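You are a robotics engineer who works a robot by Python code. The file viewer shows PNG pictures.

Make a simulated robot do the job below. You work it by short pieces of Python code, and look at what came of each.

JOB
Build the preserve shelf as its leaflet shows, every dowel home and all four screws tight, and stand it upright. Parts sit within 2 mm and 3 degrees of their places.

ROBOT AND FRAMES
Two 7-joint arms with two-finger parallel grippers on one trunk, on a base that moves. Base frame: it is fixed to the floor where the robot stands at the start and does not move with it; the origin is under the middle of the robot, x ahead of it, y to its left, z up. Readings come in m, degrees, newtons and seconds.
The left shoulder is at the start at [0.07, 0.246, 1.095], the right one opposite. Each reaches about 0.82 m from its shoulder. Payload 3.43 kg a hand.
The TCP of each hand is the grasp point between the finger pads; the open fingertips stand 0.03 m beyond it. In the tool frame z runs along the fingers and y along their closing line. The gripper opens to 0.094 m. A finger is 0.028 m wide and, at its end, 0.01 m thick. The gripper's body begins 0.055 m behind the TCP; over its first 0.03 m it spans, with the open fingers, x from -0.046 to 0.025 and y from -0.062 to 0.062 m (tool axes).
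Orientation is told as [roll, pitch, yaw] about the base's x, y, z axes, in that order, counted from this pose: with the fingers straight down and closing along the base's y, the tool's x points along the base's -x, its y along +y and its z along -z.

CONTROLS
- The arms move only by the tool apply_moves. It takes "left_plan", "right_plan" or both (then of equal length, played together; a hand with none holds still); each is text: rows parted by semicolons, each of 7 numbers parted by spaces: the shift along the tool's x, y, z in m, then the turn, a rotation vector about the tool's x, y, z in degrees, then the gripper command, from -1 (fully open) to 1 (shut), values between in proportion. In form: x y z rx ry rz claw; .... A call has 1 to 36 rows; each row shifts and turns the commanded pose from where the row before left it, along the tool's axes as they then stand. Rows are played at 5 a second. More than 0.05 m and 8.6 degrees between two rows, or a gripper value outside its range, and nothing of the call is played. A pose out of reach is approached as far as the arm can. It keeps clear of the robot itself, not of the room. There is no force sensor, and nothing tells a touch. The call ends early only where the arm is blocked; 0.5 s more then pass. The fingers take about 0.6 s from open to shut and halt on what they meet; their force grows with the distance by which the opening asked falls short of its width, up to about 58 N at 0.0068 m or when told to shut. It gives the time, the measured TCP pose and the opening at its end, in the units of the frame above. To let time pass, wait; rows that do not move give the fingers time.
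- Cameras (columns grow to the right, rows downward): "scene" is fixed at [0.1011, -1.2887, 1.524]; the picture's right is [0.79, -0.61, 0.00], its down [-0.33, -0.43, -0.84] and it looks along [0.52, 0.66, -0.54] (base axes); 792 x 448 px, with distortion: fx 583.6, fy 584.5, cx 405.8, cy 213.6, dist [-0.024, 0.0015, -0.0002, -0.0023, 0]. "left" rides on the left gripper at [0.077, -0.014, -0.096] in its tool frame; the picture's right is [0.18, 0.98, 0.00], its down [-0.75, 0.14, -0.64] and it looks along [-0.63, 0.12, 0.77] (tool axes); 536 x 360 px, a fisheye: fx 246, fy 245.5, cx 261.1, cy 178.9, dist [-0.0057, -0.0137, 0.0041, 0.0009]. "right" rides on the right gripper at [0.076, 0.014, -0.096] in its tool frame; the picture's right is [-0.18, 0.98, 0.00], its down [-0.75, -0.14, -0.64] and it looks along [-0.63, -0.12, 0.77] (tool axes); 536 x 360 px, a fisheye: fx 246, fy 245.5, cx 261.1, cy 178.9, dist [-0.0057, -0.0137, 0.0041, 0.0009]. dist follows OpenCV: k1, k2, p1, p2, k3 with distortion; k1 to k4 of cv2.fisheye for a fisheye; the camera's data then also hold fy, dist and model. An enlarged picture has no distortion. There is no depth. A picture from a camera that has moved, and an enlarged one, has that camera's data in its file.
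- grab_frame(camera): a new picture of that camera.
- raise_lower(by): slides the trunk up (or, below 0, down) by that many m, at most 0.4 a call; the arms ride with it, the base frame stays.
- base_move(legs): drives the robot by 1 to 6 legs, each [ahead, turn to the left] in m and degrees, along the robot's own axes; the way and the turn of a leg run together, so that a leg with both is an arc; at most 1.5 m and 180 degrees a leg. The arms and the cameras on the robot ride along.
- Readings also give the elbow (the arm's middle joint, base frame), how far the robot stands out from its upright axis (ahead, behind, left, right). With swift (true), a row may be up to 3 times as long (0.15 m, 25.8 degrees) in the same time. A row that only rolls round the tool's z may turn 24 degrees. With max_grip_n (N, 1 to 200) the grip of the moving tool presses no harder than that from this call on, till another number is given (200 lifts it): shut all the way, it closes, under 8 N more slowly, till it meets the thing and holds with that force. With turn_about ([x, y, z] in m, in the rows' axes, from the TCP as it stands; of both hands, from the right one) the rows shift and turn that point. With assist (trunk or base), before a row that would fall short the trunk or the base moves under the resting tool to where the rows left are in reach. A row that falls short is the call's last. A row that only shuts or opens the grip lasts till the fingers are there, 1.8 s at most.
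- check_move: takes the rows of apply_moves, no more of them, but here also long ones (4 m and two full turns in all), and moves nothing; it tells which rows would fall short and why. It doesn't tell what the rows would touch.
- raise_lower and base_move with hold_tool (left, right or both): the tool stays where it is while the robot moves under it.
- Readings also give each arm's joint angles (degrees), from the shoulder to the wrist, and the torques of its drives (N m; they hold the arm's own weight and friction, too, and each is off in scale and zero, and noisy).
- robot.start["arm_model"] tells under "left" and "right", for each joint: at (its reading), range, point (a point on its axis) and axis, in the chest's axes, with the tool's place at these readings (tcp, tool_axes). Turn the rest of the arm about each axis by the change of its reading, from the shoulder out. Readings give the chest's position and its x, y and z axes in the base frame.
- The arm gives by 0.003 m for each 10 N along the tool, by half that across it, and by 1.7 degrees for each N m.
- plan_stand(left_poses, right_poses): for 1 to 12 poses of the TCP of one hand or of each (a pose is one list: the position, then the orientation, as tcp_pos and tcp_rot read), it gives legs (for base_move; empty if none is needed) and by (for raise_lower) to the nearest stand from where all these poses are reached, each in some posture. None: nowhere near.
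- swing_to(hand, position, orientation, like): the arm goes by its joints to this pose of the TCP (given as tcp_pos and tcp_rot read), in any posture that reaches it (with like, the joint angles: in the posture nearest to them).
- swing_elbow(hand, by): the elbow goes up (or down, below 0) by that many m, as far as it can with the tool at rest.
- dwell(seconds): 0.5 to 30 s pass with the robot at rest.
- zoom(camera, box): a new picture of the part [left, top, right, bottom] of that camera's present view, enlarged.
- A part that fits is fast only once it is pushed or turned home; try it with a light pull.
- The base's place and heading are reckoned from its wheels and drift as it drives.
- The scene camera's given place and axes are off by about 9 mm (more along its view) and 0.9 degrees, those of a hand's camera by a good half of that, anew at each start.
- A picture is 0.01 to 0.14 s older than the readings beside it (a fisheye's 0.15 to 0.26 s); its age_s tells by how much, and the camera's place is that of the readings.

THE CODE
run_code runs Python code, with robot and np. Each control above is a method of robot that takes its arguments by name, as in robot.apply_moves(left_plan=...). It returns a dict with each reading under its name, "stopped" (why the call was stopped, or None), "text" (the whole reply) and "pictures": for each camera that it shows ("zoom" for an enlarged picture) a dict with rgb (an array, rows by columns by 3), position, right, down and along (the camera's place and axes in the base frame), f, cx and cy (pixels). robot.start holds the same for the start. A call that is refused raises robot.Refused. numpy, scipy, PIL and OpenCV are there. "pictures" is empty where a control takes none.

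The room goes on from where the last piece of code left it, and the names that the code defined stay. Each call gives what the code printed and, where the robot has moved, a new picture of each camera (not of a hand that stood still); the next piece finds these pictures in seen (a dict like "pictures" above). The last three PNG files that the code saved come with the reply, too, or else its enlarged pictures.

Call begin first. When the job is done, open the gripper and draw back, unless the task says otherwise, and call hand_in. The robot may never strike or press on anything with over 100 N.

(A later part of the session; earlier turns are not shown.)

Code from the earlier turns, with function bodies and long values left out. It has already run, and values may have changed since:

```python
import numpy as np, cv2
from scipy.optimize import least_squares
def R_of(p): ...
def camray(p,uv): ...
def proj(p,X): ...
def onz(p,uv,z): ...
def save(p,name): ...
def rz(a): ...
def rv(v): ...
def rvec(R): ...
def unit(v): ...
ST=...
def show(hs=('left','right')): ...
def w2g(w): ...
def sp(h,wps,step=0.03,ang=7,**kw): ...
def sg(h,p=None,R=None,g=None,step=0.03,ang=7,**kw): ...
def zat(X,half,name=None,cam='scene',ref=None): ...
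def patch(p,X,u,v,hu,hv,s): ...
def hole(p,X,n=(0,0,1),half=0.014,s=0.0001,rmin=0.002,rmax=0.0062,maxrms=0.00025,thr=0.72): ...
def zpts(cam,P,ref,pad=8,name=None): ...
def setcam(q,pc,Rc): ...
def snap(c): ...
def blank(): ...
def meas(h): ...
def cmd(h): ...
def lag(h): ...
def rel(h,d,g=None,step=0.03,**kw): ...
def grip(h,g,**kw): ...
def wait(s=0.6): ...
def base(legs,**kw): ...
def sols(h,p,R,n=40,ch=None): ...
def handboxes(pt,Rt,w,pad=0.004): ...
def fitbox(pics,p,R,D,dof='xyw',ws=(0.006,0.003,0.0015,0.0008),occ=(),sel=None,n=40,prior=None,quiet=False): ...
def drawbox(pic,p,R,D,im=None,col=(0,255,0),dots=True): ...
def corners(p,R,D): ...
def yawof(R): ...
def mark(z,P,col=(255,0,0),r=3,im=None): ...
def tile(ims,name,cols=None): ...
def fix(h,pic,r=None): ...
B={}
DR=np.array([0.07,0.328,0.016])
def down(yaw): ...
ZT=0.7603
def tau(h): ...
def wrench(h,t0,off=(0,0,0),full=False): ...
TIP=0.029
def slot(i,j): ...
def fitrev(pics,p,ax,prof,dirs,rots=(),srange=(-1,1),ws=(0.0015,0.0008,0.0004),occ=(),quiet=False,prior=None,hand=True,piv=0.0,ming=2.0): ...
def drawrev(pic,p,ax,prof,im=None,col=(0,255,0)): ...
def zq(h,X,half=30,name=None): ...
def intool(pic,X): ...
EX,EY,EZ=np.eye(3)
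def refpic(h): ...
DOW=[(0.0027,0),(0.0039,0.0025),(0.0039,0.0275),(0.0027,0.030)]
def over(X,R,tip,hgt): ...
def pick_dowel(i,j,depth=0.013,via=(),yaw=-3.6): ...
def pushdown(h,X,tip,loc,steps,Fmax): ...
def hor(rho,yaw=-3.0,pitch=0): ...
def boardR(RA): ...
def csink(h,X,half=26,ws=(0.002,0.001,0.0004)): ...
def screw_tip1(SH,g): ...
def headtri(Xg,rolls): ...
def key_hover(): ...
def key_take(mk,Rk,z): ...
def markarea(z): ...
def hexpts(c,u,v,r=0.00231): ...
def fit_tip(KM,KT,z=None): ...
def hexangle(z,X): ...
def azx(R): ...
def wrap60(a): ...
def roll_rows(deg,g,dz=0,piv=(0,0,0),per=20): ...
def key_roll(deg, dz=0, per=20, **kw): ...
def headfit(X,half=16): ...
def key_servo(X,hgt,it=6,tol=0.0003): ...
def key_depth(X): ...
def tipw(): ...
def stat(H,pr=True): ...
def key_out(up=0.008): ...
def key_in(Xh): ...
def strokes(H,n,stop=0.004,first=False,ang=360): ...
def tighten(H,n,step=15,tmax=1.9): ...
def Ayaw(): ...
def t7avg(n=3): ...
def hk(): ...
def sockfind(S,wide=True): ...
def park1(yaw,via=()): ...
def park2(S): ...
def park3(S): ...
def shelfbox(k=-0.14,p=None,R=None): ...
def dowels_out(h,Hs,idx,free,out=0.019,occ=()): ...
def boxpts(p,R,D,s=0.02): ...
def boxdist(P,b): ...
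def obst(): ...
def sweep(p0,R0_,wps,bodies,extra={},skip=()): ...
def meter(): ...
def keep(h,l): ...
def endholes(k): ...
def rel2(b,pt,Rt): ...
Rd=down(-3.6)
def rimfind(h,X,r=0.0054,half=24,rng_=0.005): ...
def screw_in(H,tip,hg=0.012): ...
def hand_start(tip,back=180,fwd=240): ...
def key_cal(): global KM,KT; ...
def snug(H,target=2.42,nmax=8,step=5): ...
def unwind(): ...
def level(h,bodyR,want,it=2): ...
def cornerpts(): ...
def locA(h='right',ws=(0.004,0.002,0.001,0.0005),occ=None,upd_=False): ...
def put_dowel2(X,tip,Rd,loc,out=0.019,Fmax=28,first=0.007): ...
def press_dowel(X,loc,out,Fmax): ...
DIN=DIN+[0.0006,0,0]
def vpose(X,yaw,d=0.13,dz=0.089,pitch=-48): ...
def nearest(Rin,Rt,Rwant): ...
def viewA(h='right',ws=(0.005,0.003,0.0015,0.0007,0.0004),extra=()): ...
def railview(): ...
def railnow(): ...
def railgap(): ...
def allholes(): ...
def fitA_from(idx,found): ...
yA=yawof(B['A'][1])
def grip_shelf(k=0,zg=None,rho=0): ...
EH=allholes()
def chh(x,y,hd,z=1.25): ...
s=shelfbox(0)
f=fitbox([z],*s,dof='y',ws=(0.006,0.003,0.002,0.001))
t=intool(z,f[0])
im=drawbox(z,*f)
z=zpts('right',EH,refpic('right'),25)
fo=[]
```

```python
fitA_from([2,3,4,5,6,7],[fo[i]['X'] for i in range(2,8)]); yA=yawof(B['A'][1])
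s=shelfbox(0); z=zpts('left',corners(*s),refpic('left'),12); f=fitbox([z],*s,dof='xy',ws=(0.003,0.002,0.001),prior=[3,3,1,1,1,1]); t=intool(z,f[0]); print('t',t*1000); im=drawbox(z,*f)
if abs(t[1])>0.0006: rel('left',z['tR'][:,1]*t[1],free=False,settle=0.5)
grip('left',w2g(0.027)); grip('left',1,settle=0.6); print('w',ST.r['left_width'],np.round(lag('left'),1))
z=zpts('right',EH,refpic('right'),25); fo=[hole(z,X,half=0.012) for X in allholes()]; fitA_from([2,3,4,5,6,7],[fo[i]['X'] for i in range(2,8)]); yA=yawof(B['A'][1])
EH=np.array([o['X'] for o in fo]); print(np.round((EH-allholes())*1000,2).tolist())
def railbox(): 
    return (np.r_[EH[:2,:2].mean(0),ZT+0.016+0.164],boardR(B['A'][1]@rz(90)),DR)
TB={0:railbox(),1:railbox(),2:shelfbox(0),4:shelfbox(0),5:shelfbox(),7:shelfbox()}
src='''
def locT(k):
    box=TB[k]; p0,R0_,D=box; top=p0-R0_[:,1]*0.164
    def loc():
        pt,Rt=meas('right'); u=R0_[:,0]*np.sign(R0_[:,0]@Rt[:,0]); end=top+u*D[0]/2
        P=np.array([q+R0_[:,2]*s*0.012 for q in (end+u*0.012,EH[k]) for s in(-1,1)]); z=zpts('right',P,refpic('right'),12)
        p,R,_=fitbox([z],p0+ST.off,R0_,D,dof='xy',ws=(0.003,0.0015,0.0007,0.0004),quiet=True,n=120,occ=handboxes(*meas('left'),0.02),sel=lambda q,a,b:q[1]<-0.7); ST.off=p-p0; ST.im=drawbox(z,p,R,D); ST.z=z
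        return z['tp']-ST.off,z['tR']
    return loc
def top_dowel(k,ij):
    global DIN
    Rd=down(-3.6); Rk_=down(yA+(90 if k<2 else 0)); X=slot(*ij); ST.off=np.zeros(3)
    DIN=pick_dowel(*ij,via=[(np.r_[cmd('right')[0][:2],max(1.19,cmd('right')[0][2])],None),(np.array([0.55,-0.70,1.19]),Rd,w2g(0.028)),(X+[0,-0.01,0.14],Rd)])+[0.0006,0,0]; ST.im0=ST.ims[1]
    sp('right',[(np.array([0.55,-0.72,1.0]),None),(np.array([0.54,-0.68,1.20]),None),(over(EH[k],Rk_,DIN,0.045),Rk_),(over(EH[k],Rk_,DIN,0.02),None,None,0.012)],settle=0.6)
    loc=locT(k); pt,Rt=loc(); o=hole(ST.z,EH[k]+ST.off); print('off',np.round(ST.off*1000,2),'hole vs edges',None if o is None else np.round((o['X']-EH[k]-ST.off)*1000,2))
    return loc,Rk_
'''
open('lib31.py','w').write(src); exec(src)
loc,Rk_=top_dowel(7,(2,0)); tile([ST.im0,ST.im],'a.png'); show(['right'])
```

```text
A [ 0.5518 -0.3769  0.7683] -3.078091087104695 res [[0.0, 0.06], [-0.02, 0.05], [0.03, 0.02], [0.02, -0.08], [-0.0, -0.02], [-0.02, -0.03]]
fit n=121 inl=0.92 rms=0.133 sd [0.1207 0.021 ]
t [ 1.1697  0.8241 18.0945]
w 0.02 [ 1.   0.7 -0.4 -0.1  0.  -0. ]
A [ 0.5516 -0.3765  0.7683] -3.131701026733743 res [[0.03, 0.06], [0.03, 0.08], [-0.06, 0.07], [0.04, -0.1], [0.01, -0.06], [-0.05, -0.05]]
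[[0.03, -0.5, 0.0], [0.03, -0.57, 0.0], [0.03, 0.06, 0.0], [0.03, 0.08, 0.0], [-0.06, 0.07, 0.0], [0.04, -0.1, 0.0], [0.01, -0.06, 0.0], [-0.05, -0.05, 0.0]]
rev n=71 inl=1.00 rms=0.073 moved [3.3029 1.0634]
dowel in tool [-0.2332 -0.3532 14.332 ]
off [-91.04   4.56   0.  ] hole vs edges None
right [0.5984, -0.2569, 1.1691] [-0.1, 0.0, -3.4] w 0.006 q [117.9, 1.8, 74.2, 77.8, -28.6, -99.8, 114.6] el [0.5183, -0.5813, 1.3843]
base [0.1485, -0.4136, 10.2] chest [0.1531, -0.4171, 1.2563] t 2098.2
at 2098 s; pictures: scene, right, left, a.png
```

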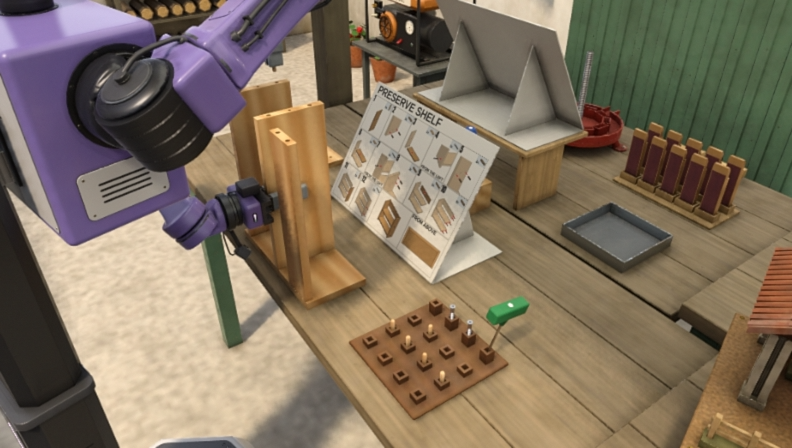

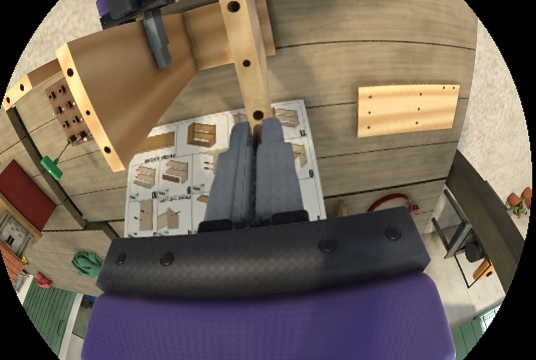

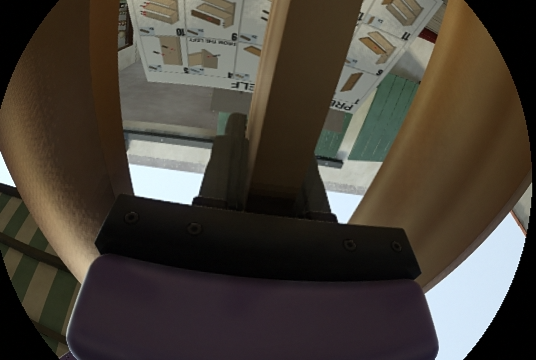

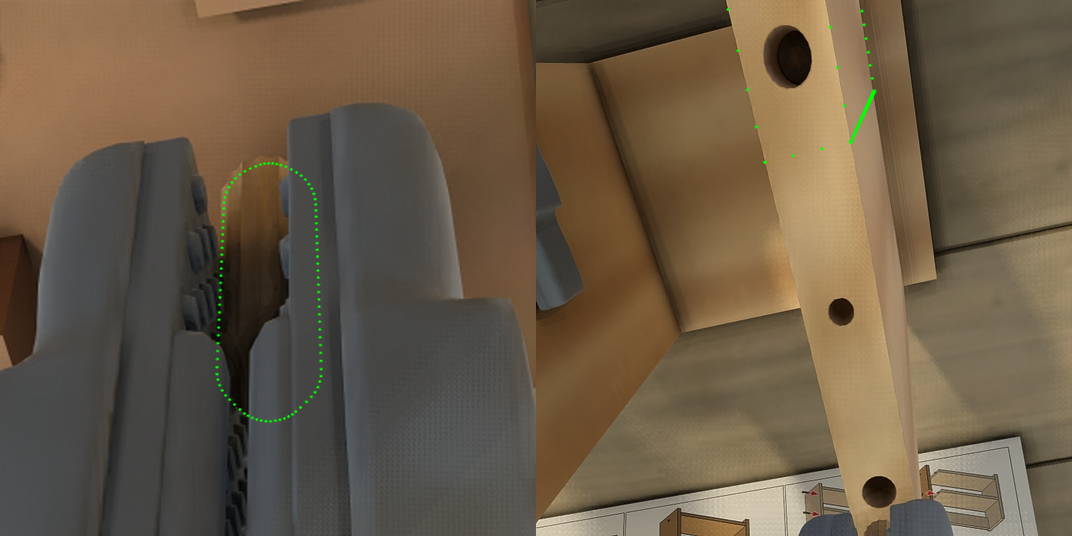

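```python
src='''
def locH(j):
    def loc():
        z=zq('right',EH[j]+ST.off,26); o=hole(z,EH[j]+ST.off,half=0.011)
        if o is not None: ST.off=o['X']-EH[j]
        else: print('  (hole not seen)')
        ST.z=z; ST.im=mark(z,[EH[j]+ST.off]); return z['tp']-ST.off,z['tR']
    return loc
_locT=locT if '_locT' not in globals() else _locT
def locT(k): return locH(k-1) if k in (1,4,7) else _locT(k)
def put_dowel3(X,tip,loc,Fmax=38):
    h='right'
    for k in range(6):
        pt,Rt=loc(); e=np.array(X)+[0,0,0.002]-(pt+Rt@tip); print(' err',np.round(e*1000,2))
        if np.linalg.norm(e[:2])<0.0005 and abs(e[2])<0.0012: break
        if k<5: rel(h,e*(1 if k==0 else 0.7),step=0.008,free=False,settle=0.6)
    if np.linalg.norm(e[:2])>0.001: raise RuntimeError('not aligned')
    rel(h,[e[0]*.5,e[1]*.5,e[2]],free=False)
    o=pushdown(h,X,tip,loc,[0.007],30)
    if o[-1][0][2]>-2.2: rel(h,[0,0,0.008],free=False); raise RuntimeError('did not enter')
    o=pushdown(h,X,tip,loc,[0.007,0.004],12); dep=min(-o[-1][0][2]/1000,0.011)
    l=lag(h); rel(h,-l[:3]/1000*[0,0,1],step=0.005,free=False,settle=0.5)
    grip(h,w2g(0.022),settle=0.5); pt,Rt=loc(); rel(h,[0,0,X[2]+0.030-dep+0.006-(pt+Rt@np.array([0,0,TIP]))[2]],step=0.011,free=False)
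    grip(h,1,settle=0.5); pt,Rt=loc(); e=X-(pt+Rt@np.array([0,0,TIP])); e[2]=-0.002; rel(h,e,step=0.01,settle=0.5,free=False)
    return press_top(X,loc,Fmax)
def press_top(X,loc,Fmax):
    h='right'; t0=tau(h); prev=99
    for k in range(10):
        l=-lag(h)[2]; d=0.011 if k==0 else float(np.clip((Fmax/2.3-l)/1000+0.0005,0.002,0.006 if e[2]>13.5 else 0.003))
        rel(h,[0,0,-d],step=0.002,free=False,settle=0.5); pt,Rt=loc(); e=(pt+Rt@np.array([0,0,TIP])-X)*1000; F=wrench(h,t0)
        print('  press tip',np.round(e,2),'F',np.round(F,1),'lag %.1f'%lag(h)[2])
        if ST.bad or F[2]>Fmax+4 or lag(h)[2]<-20 or e[2]<10.3 or (F[2]>Fmax and e[2]<11.9): break
    rel(h,[0,0,0.05],step=0.01); return e[2]
'''
open('lib32.py','w').write(src); exec(src)
ST.off=np.zeros(3); loc=locT(7); loc(); print(ST.off*1000)
r=put_dowel3(EH[7],DIN,loc); print(r)
z=zat(EH[7]+[0,0,0.01],26); save(z,'c.png')
```

```text
[ 0.7519 -0.2966  0.    ]
 err [  0.26  -1.05 -18.59]
 err [-0.85 -0.02  0.12]
 err [0.45 0.28 0.19]
 err [-0.31 -0.36  0.89]
  cmd -7.0 tip [ 0.22  0.57 -4.33] F [ 0.3 -0.8  2. ]
  cmd -7.0 tip [ 1.05 -0.19 -8.35] F [ 1.  -1.6 10.1]
  cmd -11.0 tip [  1.14  -0.29 -10.88] F [ 1.1 -1.3 14.5]
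  press tip [ 0.12 -0.02 20.97] F [ 0.6  0.1 16.8] lag -7.0
  press tip [ 0.09 -0.15 17.79] F [ 3.   1.6 24.2] lag -9.3
  press tip [-0.08 -0.14 15.93] F [ 3.1  1.5 30.2] lag -13.7
  press tip [ 0.06 -0.19 13.89] F [ 1.5 -0.3 34.2] lag -15.1
  press tip [-0.12 -0.15 13.14] F [ 1.7 -0.4 37. ] lag -16.1
  press tip [-0.31  0.16 12.59] F [ 1.7 -1.  39.1] lag -17.3
  press tip [-0.21  0.09 10.91] F [ 2.  -0.9 41.5] lag -17.5
10.910191196795704
at 2125 s; pictures: scene, right, left, c.png
```

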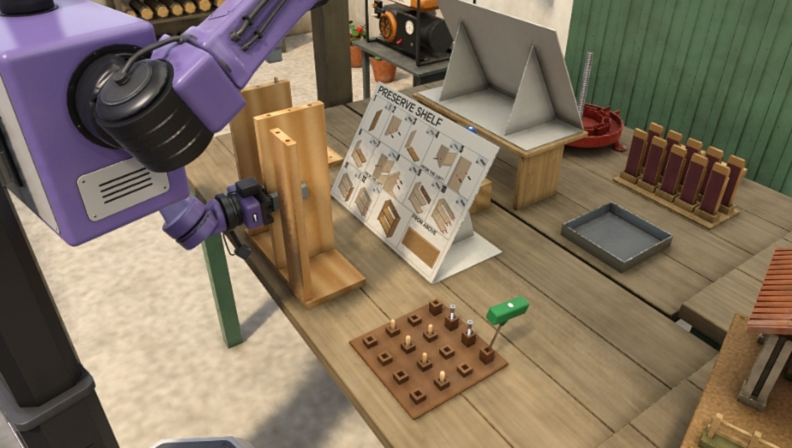

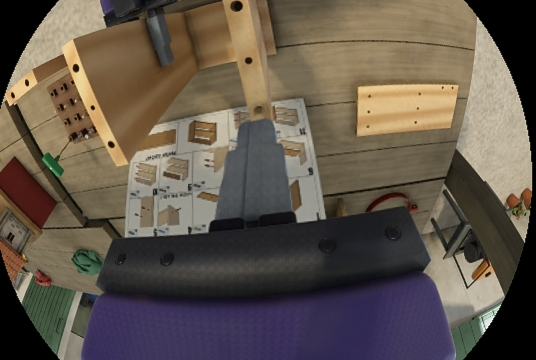

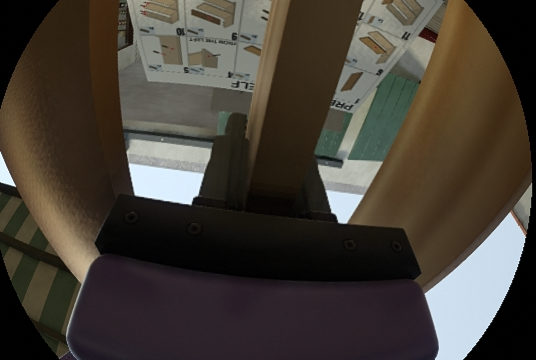

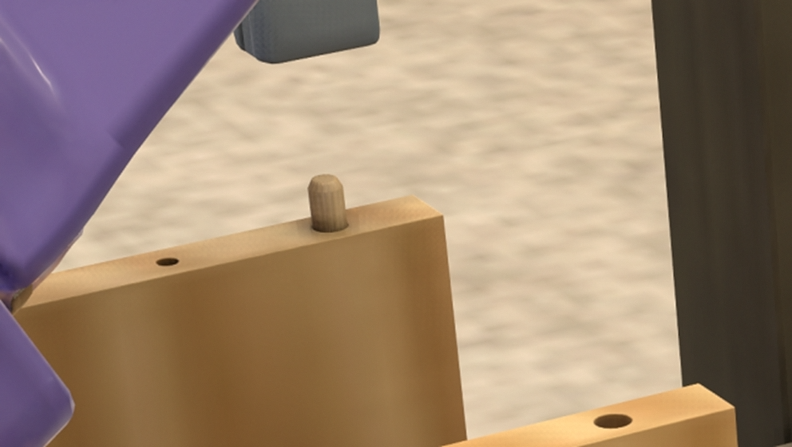

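```python
def dow_out(k,j,ref=None):
    ref=ref or snap('scene'); z=zpts('scene',np.array([EH[k],EH[j],EH[k]+[0,0,0.012]])+SOFF,ref,12)
    o=hole(z,EH[j]+SOFF,half=0.014,rmin=0.0015,maxrms=0.0006)
    if o is None: ST.im=mark(z,[EH[j]+SOFF]); return None
    X=EH[k]+o['X']-EH[j]; p_,_=fitrev([z],X+[0,0,0.011],-EZ,DOW,[EZ,np.array(z['right'])],srange=(-1,0.006),ws=(0.002,0.001,0.0005),quiet=True); ST.im=drawrev(z,p_,-EZ,DOW)
    return np.round((p_-X)*1000,2),np.round((o['X']-EH[j])*1000,1)
z=zat(EH[6],30); save(mark(z,EH[5:]),'c.png')
SOFF=onz(z,[[0,0]],1.1043)[0]*0
print(np.round(proj(z,EH[5:])))
```

```text
[[252. 256.]
 [396. 224.]
 [535. 193.]]
at 2125 s; pictures: c.png
```

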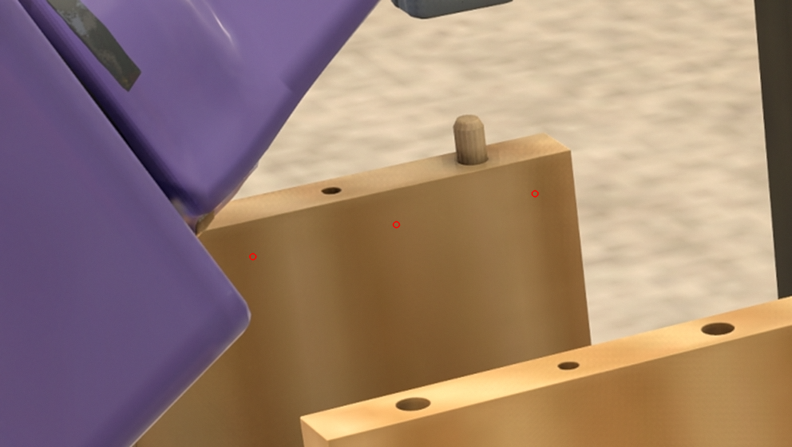

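```python
uvs=np.array([[331,190.5],[413,404],[568.5,366],[718,329]]); Xs=EH[[6,2,3,4]]
def scene_cal(z,Xs,uvs):
    p0=np.array(z['position']); R0_=R_of(z); ds=camray(z,uvs)
    def res(x):
        R=rv(x[3:])@R0_; return np.concatenate([np.cross(unit(R.T@(X-p0-x[:3]*.001)),d)*1000/0.1 for X,d in zip(Xs,ds)]+[x[:3]/9,x[3:]/0.6])
    s=least_squares(res,np.zeros(6)); print(s.x,np.abs(s.fun[:-6]).max()*0.1); return s.x
xs=scene_cal(z,Xs,uvs); SC=(xs[:3]*.001,rv(xs[3:]))
_fix1=fix if '_fix1' not in globals() else _fix1
def fix(h,pic,r=None):
    q=_fix1(h,pic,r)
    if h=='scene': setcam(q,np.array(q['position'])+SC[0],SC[1]@R_of(q))
    return q
SOFF=np.zeros(3)
print(dow_out(7,6)); ima=ST.im
pt,Rt=loc(); e=EH[7]+[0,0,0.013]-(pt+Rt@np.array([0,0,TIP])); rel('right',e,step=0.01,free=False,settle=0.5); t0=tau('right')
for d in (0.010,0.006,0.003,0.002):
    rel('right',[0,0,-d],step=0.002,free=False,settle=0.5); pt,Rt=loc(); F=wrench('right',t0); print(np.round((pt+Rt@np.array([0,0,TIP])-EH[7])*1000,2),np.round(F,1),lag('right')[2])
    if F[2]>44 or ST.bad: break
rel('right',[0,0,0.05],step=0.01,settle=0.5)
print(dow_out(7,6)); tile([ima,ST.im],'a.png')
```

```text
[ 5.0153  8.6082 -6.3705 -0.4577 -0.1542 -0.6038] 0.03986019747054259
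(array([-0.05,  0.04, 11.46]), array([0.1, 0.1, 0. ]))
[-0.28 -0.5  10.91] [ 0.7 -1.2 18. ] -7.098778802930861
[-0.43 -0.44 11.35] [ 1.7 -1.3 31.2] -13.086750766816868
[-0.49 -0.37 11.35] [ 2.2 -1.4 38.2] -16.12322556109813
[-0.4  -0.37 10.86] [ 2.5 -1.4 42. ] -17.40760440526934
(array([-0.04,  0.03, 11.32]), array([0. , 0.1, 0. ]))
at 2133 s; pictures: scene, a.png
```

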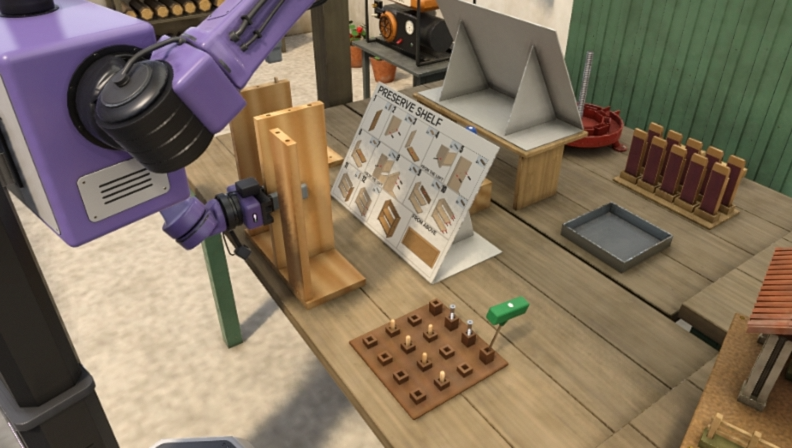

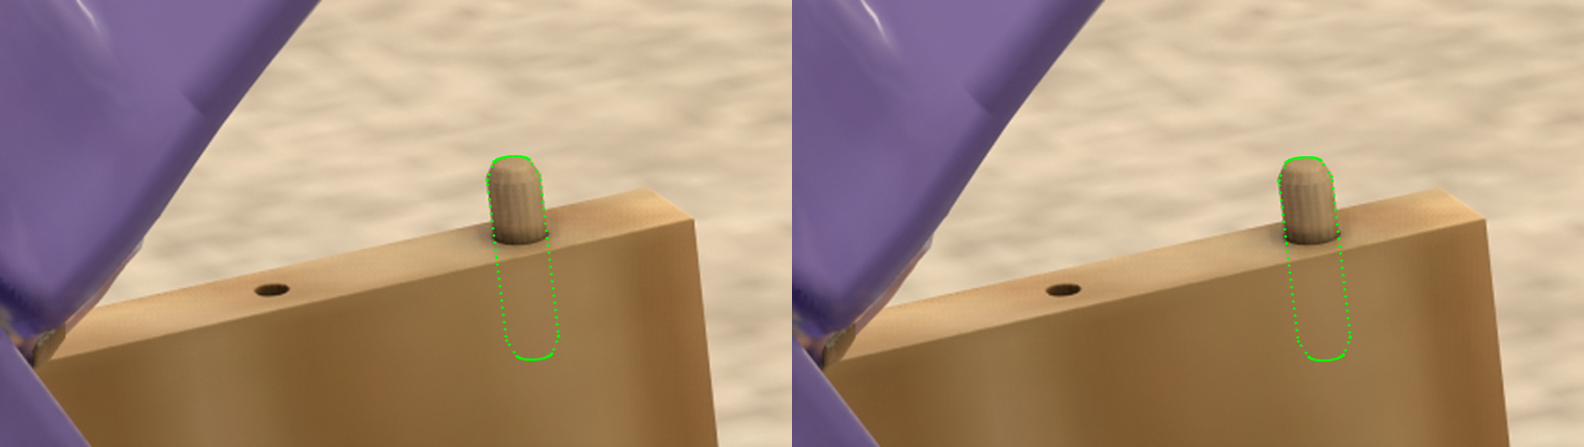

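```python
def repress(X,loc,lagmax=20.5):
    pt,Rt=loc(); e=X+[0,0,0.013]-(pt+Rt@np.array([0,0,TIP])); rel('right',e,step=0.01,free=False,settle=0.5); t0=tau('right')
    rel('right',[0,0,-0.017],step=0.002,free=False,settle=0.5)
    for k in range(4):
        d=min(0.003,(lagmax+lag('right')[2])/1000+0.0003)
        if d<0.0008 or ST.bad: break
        rel('right',[0,0,-d],step=0.001,free=False,settle=0.5); F=wrench('right',t0); print('  z %.2f'%((meas('right')[0][2]-TIP-X[2])*1000),np.round(F,1),'lag %.1f'%lag('right')[2])
        if F[2]>50: break
    rel('right',[0,0,0.05 if not ST.bad else 0.03],step=0.01,settle=0.5)
repress(EH[7],loc); print(dow_out(7,6))
```

```text
z 11.61 [ 3.9  1.1 40.5] lag -18.0
  z 11.02 [ 4.9  0.5 44.4] lag -20.2
(array([-0.05,  0.04, 10.4 ]), array([-0. ,  0.2,  0. ]))
at 2142 s; pictures: scene, left, 3287_zoom.png, 3299_zoom.png
```

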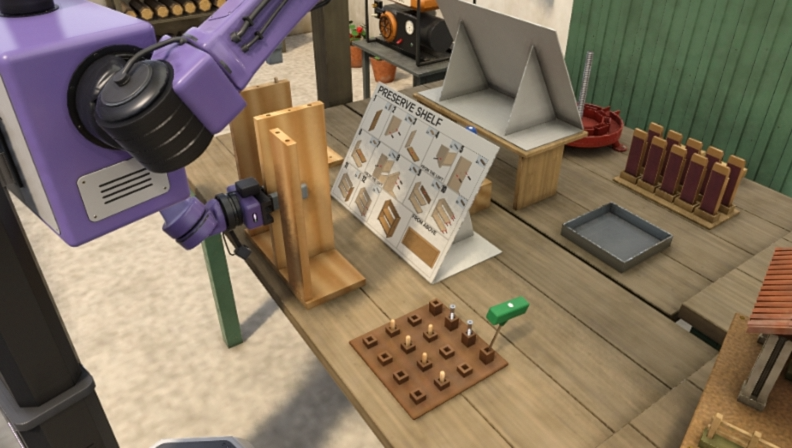

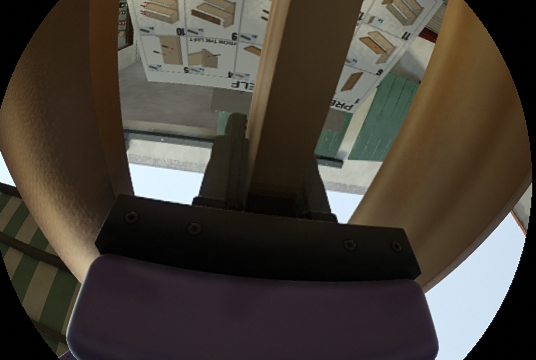

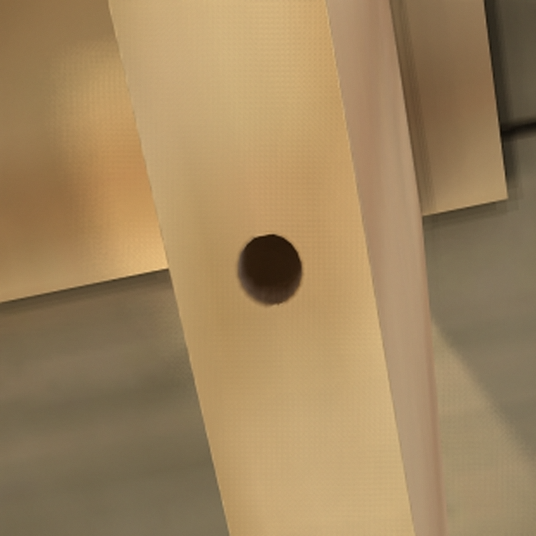

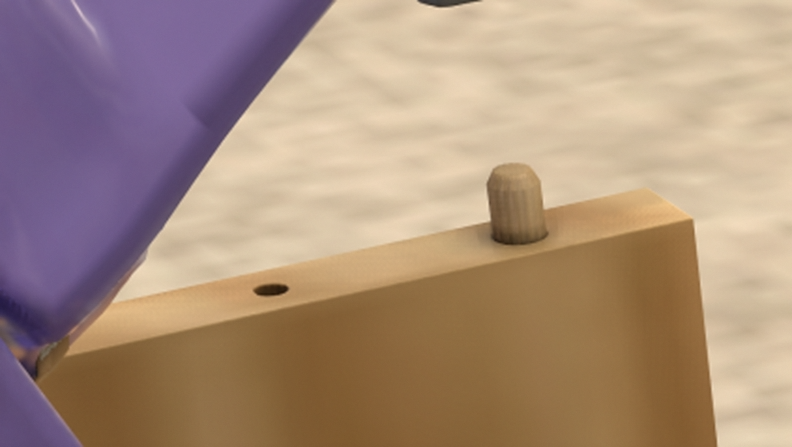

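```python
def repress(X,loc,Ft=46.3):
    pt,Rt=loc(); e=X+[0,0,0.013]-(pt+Rt@np.array([0,0,TIP])); rel('right',e,step=0.01,free=False,settle=0.5); t0=(tau('right')+[wait(0.5),tau('right')][1])/2
    rel('right',[0,0,-0.018],step=0.002,free=False,settle=0.5)
    for k in range(7):
        F=wrench('right',t0); print('  z %.2f'%((meas('right')[0][2]-TIP-X[2])*1000),np.round(F,1),'lag %.1f'%lag('right')[2])
        if F[2]>Ft-0.6 or ST.bad or lag('right')[2]<-23: break
        rel('right',[0,0,-np.clip((Ft-F[2])/2300,0.0007,0.0025)],step=0.001,free=False,settle=0.5)
    rel('right',[0,0,0.05 if not ST.bad else 0.03],step=0.01,settle=0.5)
repress(EH[7],loc); print(dow_out(7,6)); blank()
```

```text
z 10.13 [ 1.8 -1.4 35.7] lag -14.9
  z 10.19 [ 2.1 -1.7 39.9] lag -17.4
  z 9.76 [-2.6 -1.3 43.9] lag -19.5
  z 9.85 [-3.7 -2.4 45.1] lag -20.6
  z 9.19 [-0.6 -2.2 45.1] lag -20.7
  z 9.62 [-0.8 -2.8 46.4] lag -21.8
(array([-0.05,  0.04,  9.18]), array([-0.1,  0.3,  0. ]))
at 2154 s; pictures: scene, right, left, none.png
```

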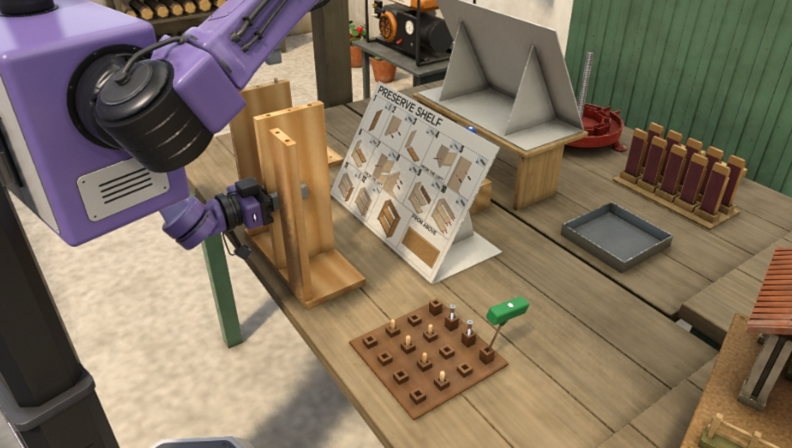

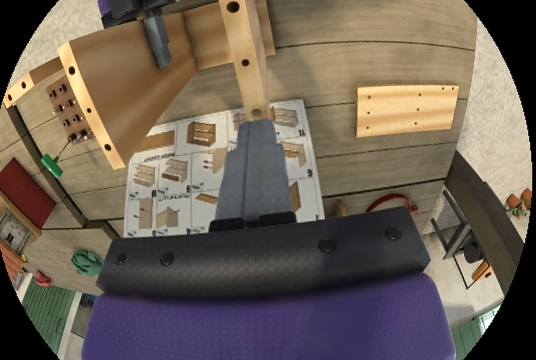

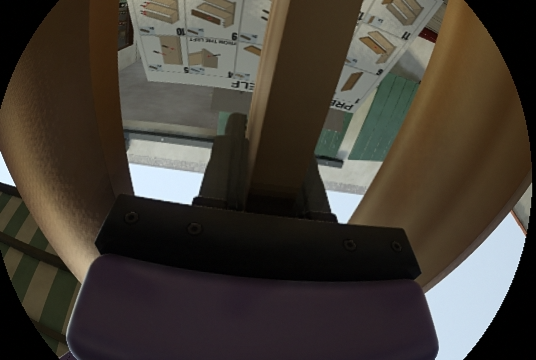

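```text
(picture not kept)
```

```python
ims=[]
for dx in (0.064,0.052):
    sg('right',np.r_[EH[2][:2]+rz(yA)[:2,:2]@[dx,-0.014],1.155],down(yA),settle=0.6)
    z=zq('right',EH[2],22); o=hole(z,EH[2]); X=o['X']; print(np.round((z['position']-X)*1000,1))
    im,ok=patch(z,X,EX,EY,0.005,0.005,0.00002); g=np.clip((im.astype(np.float32)/110)**0.7*255,0,255).astype(np.uint8); g=np.ascontiguousarray(g)
    c=z['position']
    for dep,col in ((0.019,(255,0,0)),(0.021,(0,255,0)),(0.023,(0,128,255))):
        P=X+np.array([[0.004*np.cos(a),0.004*np.sin(a),-dep] for a in np.linspace(0,2*np.pi,40,endpoint=False)]); Q=c+(P-c)*((X[2]-c[2])/(P[:,2]-c[2]))[:,None]
        for q in Q: cv2.circle(g,(int(round((q[0]-X[0]+0.005)/0.00002)),int(round((q[1]-X[1]+0.005)/0.00002))),1,col,-1)
    ims.append(g)
tile(ims,'a.png')
```

```text
[-13.3   0.7 147.6]
[-24.4   0.8 148.1]
at 2158 s; pictures: scene, right, left, a.png
```

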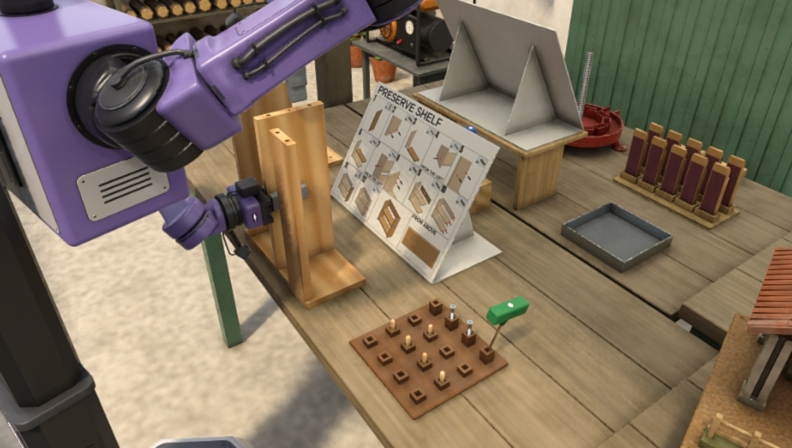

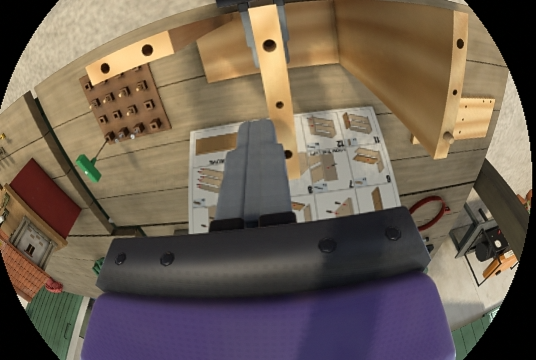

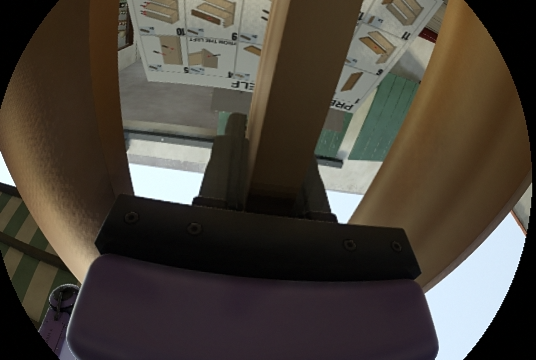

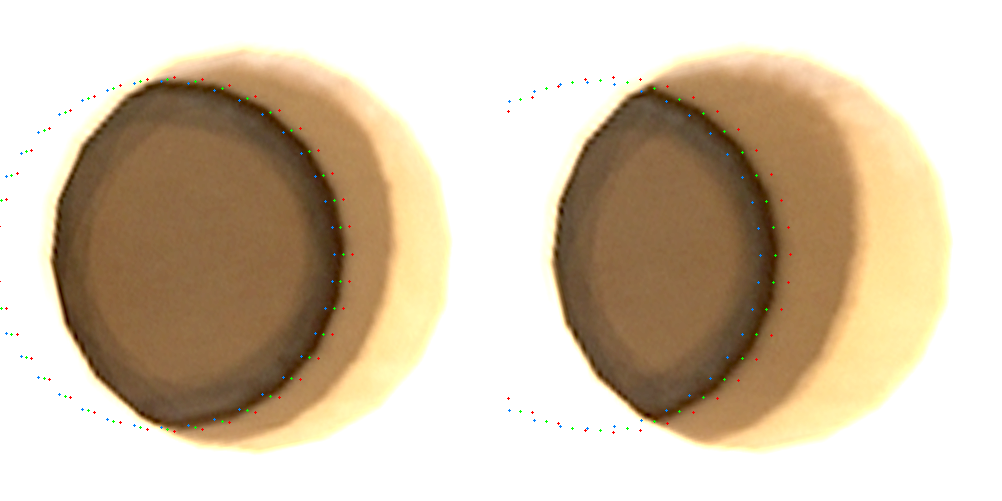

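```python
src='''
def press_top(X,loc,Fmax=47):
    h='right'; t0=(tau(h)+[wait(0.5),tau(h)][1])/2; F=np.zeros(3)
    for k in range(12):
        z=(meas(h)[0][2]-TIP-X[2]); d=0.013 if k==0 else float(np.clip((Fmax-F[2])/2300+max(0,z-0.0095)*0.7,0.0008,0.007))
        rel(h,[0,0,-d],step=0.002 if d>0.003 else 0.001,free=False,settle=0.5); F=wrench(h,t0); z=(meas(h)[0][2]-TIP-X[2])*1000
        print('  press z %.1f'%z,'F',np.round(F,1),'lag %.1f'%lag(h)[2])
        if ST.bad or F[2]>Fmax-0.5 or lag(h)[2]<-22.5: break
    rel(h,[0,0,0.05 if not ST.bad else 0.03],step=0.01); return z
'''
open('lib33.py','w').write(src); exec(src)
loc,Rk_=top_dowel(5,(2,1)); im=ST.im
assert np.linalg.norm(ST.off)<0.004
r=put_dowel3(EH[5],DIN,loc,47); print(r); tile([ST.im0,im,ST.im],'a.png')
```

```text
rev n=70 inl=0.81 rms=0.076 moved [1.5778 0.4966]
dowel in tool [ 0.1887  0.3893 15.9343]
off [ 0.34 -0.15  0.  ] hole vs edges [-0.19  0.19  0.  ]
 err [ -0.59   0.19 -18.59]
 err [-0.27 -0.24 -0.03]
  cmd -7.0 tip [ 0.27 -0.08 -4.46] F [ 2.1 -1.4  2.8]
  cmd -7.0 tip [-0.05 -0.04 -8.67] F [-0.5  1.3  5.2]
  cmd -11.0 tip [ -0.51   0.02 -11.37] F [-1.5  0.5  8.9]
  press z 18.9 F [-1.1  0.5 21.3] lag -8.4
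  press z 15.3 F [-1.  -1.3 30.2] lag -11.8
  press z 12.1 F [-4.2 -1.8 37.7] lag -15.7
  press z 9.8 F [ 2.3  1.1 44.3] lag -19.3
  press z 8.7 F [ 2.2 -1.9 46.8] lag -19.6
8.720775447766504
at 2198 s; pictures: scene, right, left, a.png
```

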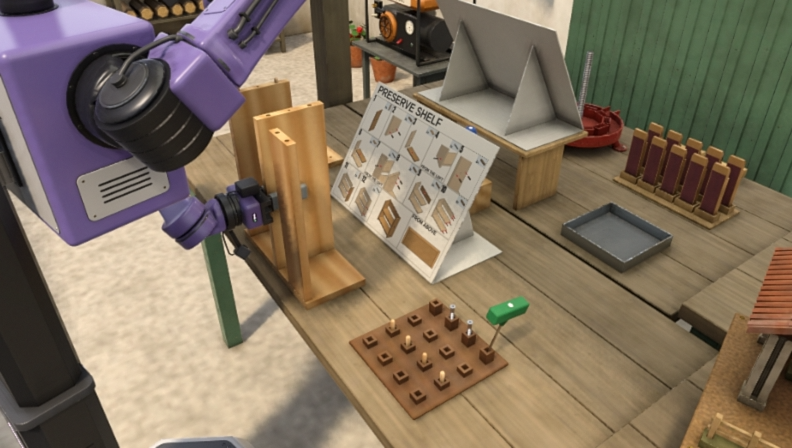

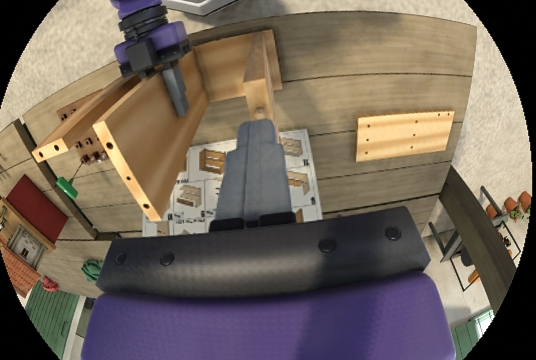

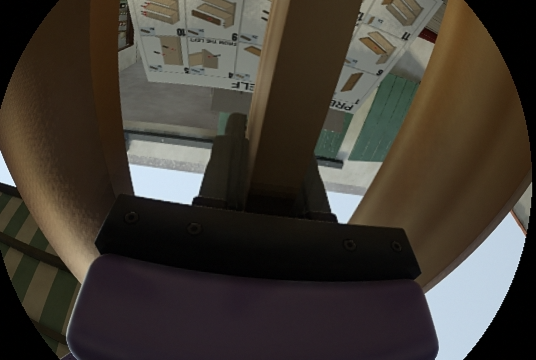

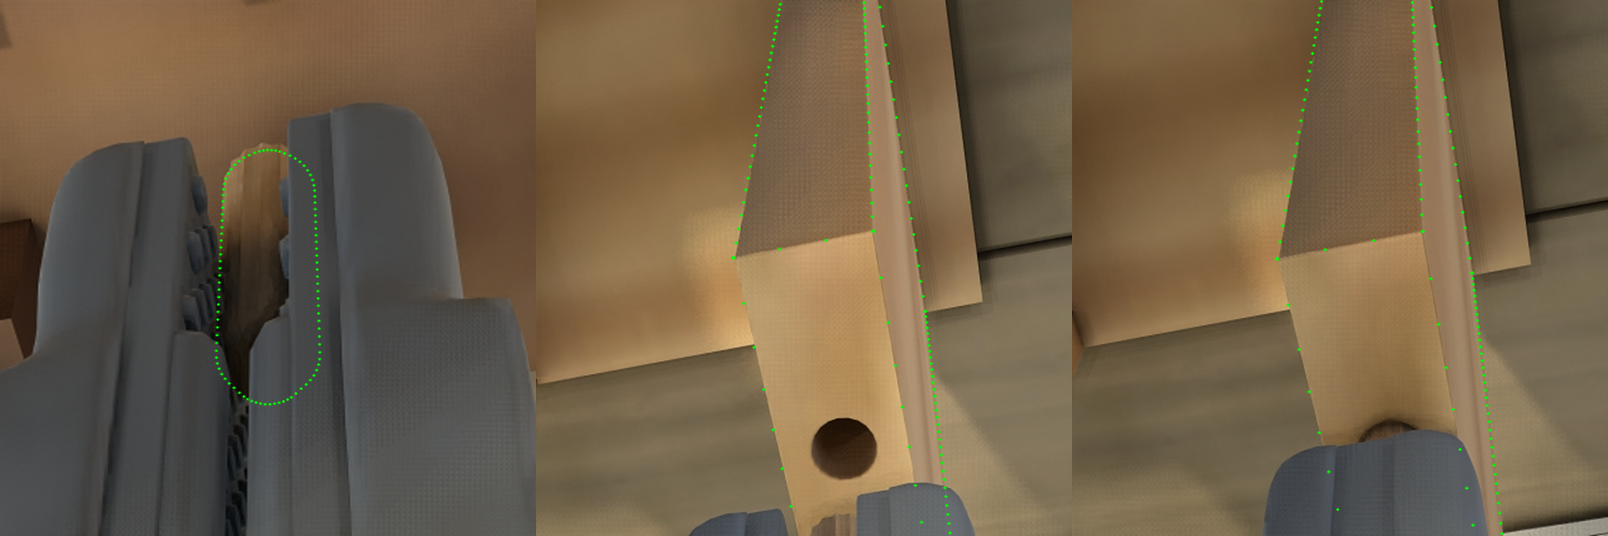

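```python
ims=[]
for k,ij in ((4,(1,0)),(2,(1,1))):
    loc,Rk_=top_dowel(k,ij); ims+=[ST.im0,ST.im]
    assert np.linalg.norm(ST.off)<0.004
    r=put_dowel3(EH[k],DIN,loc,47); print(k,r)
tile(ims,'a.png')
```

```text
rev n=72 inl=0.99 rms=0.071 moved [-0.4336 -0.0061]
dowel in tool [-1.1566 -0.5245 16.9791]
off [-0.07 -0.68  0.  ] hole vs edges None
 err [  0.19   0.09 -16.63]
 err [-0.87  1.05 -2.16]
 err [0.34 0.05 0.79]
  cmd -7.0 tip [ 1.18 -0.15 -4.72] F [ 3.6 -2.1  1. ]
  cmd -7.0 tip [ 2.16 -0.34 -9.36] F [-0.4 -0.4  5.9]
  cmd -11.0 tip [  1.8   -0.36 -12.48] F [0.7 0.4 7.1]
  press z 19.3 F [-1.7 -3.5 19.2] lag -9.7
  press z 16.0 F [ 0.1 -3.1 27.1] lag -13.4
  press z 12.3 F [-3.2 -3.1 36.8] lag -16.7
  press z 8.7 F [-6.8 -2.2 44.7] lag -19.5
STOPPED: stopped in row 1 (right hand): the arm was blocked; the commanded pose is now the measured one | ["right joints allow a turn about the tool's z of: [120.0, -330.0]", 'stopped in row 1 (right hand): the arm was blocked; the commanded pose is now the measured one']
SHORT/STOP: ['stopped in row 1 (right hand): the arm was blocked; the commanded pose is now the measured one']
STOPPED: stopped (right hand): the arm was blocked; the commanded pose is now the measured one | ['stopped (right hand): the arm was blocked; the commanded pose is now the measured one']
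  press z 10.9 F [ 0.1  0.4 -4.5] lag -3.4
4 10.928228311843702
rev n=69 inl=0.99 rms=0.072 moved [-0.0476  0.0808]
dowel in tool [-0.5803  1.1491 17.1554]
dowel in tool [ 0.4     0.55   16.4711]
off [2.84 0.75 0.  ] hole vs edges [-0.13  0.01  0.  ]
 err [  2.29   0.28 -18.9 ]
 err [ 0.26  0.07 -0.09]
  cmd -7.0 tip [ 0.49 -0.23 -4.06] F [2.9 2.8 0.6]
  cmd -7.0 tip [ -0.29   0.05 -11.51] F [-2.4 -0.2  4.4]
  cmd -11.0 tip [  0.31  -0.01 -14.55] F [-0.8 -0.5  6.6]
  press z 18.6 F [-3.4 -2.6 21.3] lag -9.7
  press z 14.3 F [-2.4 -3.6 29.1] lag -12.4
  press z 11.1 F [ 0.5 -1.  38.3] lag -16.2
  press z 8.8 F [ 2.   0.2 43.4] lag -18.7
STOPPED: stopped in row 2 (right hand): the arm was blocked; the commanded pose is now the measured one | ["right joints allow a turn about the tool's z of: [100.0, -350.0]", 'stopped in row 2 (right hand): the arm was blocked; the commanded pose is now the measured one']
SHORT/STOP: ['stopped in row 2 (right hand): the arm was blocked; the commanded pose is now the measured one']
  press z 9.4 F [-1.  -1.   0.1] lag -1.5
2 9.42636672290642
at 2282 s; pictures: scene, right, left
```

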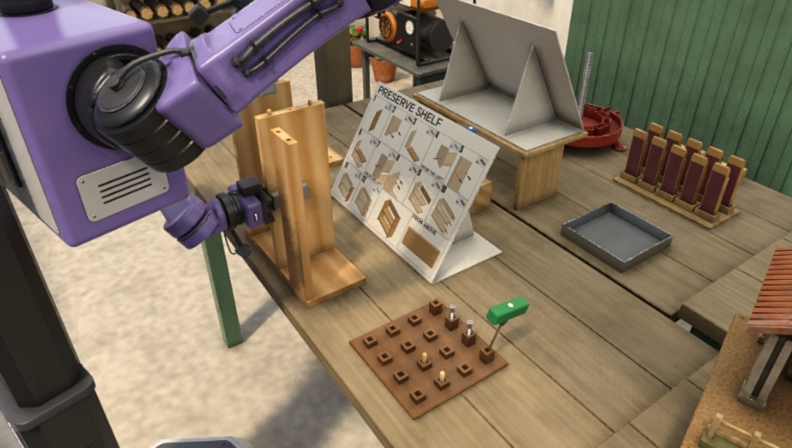

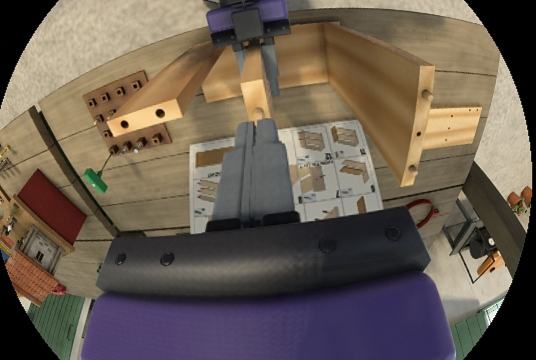

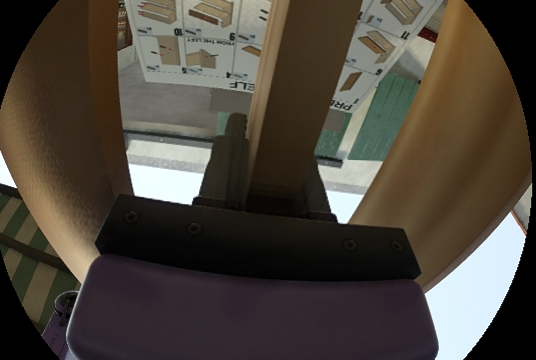

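```python
print(ST.r['right_width'],np.round(lag('left'),1))
sg('right',[0.56,-0.62,1.22],Rd,w2g(0.028),settle=0.6)
ims=[]
for k,j in ((2,3),(4,3),(5,6),(7,6)):
    try: print(k,dow_out(k,j)); ims.append(ST.im)
    except Exception as ex: print(k,ex)
tile([cv2.resize(i,None,fx=0.6,fy=0.6) for i in ims],'b.png',2)
```

```text
0.0 [-1.7 -0.1  0.6 -0.2  0.2 -0.2]
2 None
4 None
5 None
7 None
at 2285 s; pictures: scene, right, b.png
```

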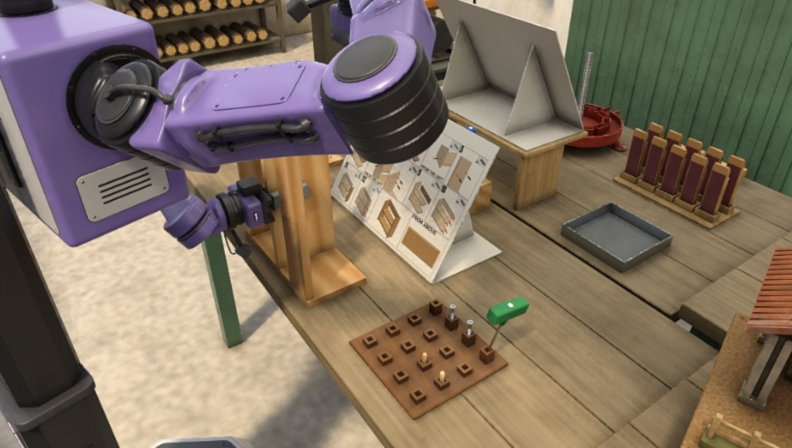

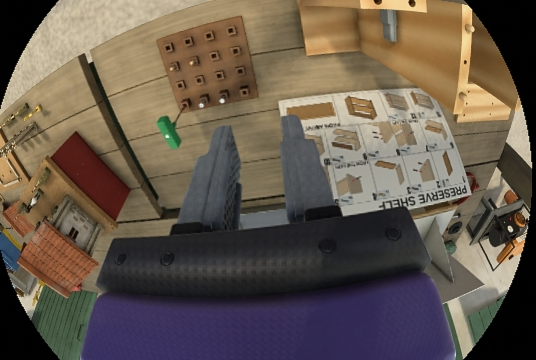

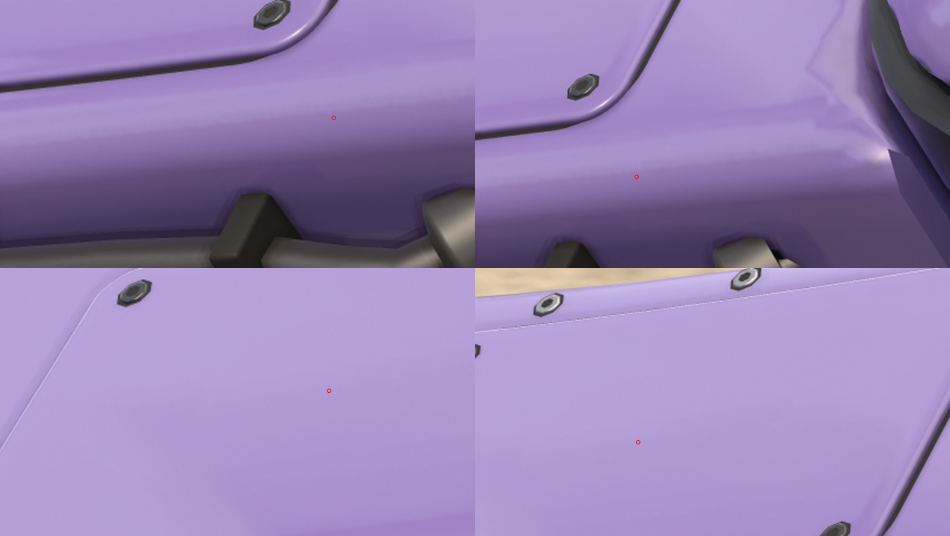

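```python
loc,Rk_=top_dowel(1,(1,2)); ims=[ST.im0,ST.im]; show(['right'])
assert np.linalg.norm(ST.off)<0.005
r=put_dowel3(EH[1],DIN,loc,44.5); print(r); tile(ims+[ST.im],'a.png')
```

```text
rev n=70 inl=1.00 rms=0.072 moved [-0.1263 -0.2184]
dowel in tool [-0.4061  0.3503 15.0825]
off [3.62 2.13 0.  ] hole vs edges None
right [0.4884, -0.466, 1.1701] [0.1, 0.0, 87.1] w 0.006 q [122.5, 47.1, 80.6, 133.3, -31.1, -104.0, 39.3] el [0.4868, -0.8032, 1.3682]
base [0.1485, -0.4137, 10.2] chest [0.1518, -0.4158, 1.2558] t 2301.3
 err [  5.62   2.56 -18.22]
 err [ 0.44  0.32 -0.92]
 err [-0.69 -0.1   1.54]
 err [-0.22  0.23 -0.24]
  cmd -7.0 tip [ 0.1   0.65 -4.77] F [-0.6 -0.6  1.7]
  cmd -7.0 tip [ 0.22  1.25 -9.98] F [ 0.5 -0.2  3.3]
  cmd -11.0 tip [  0.04   0.73 -12.07] F [0.3 1.5 4.2]
  press z 18.2 F [-0.2 -3.  23.2] lag -8.2
  press z 14.2 F [ 1.8 -1.  33.4] lag -11.2
  press z 9.7 F [ 1.6 -4.6 39.8] lag -13.7
  press z 9.3 F [ 0.7 -2.1 43. ] lag -15.5
  press z 8.2 F [-0.2 -2.8 42.9] lag -15.1
  press z 8.2 F [ 0.4 -2.6 45. ] lag -15.9
8.16403701651125
at 2326 s; pictures: scene, right, a.png
```

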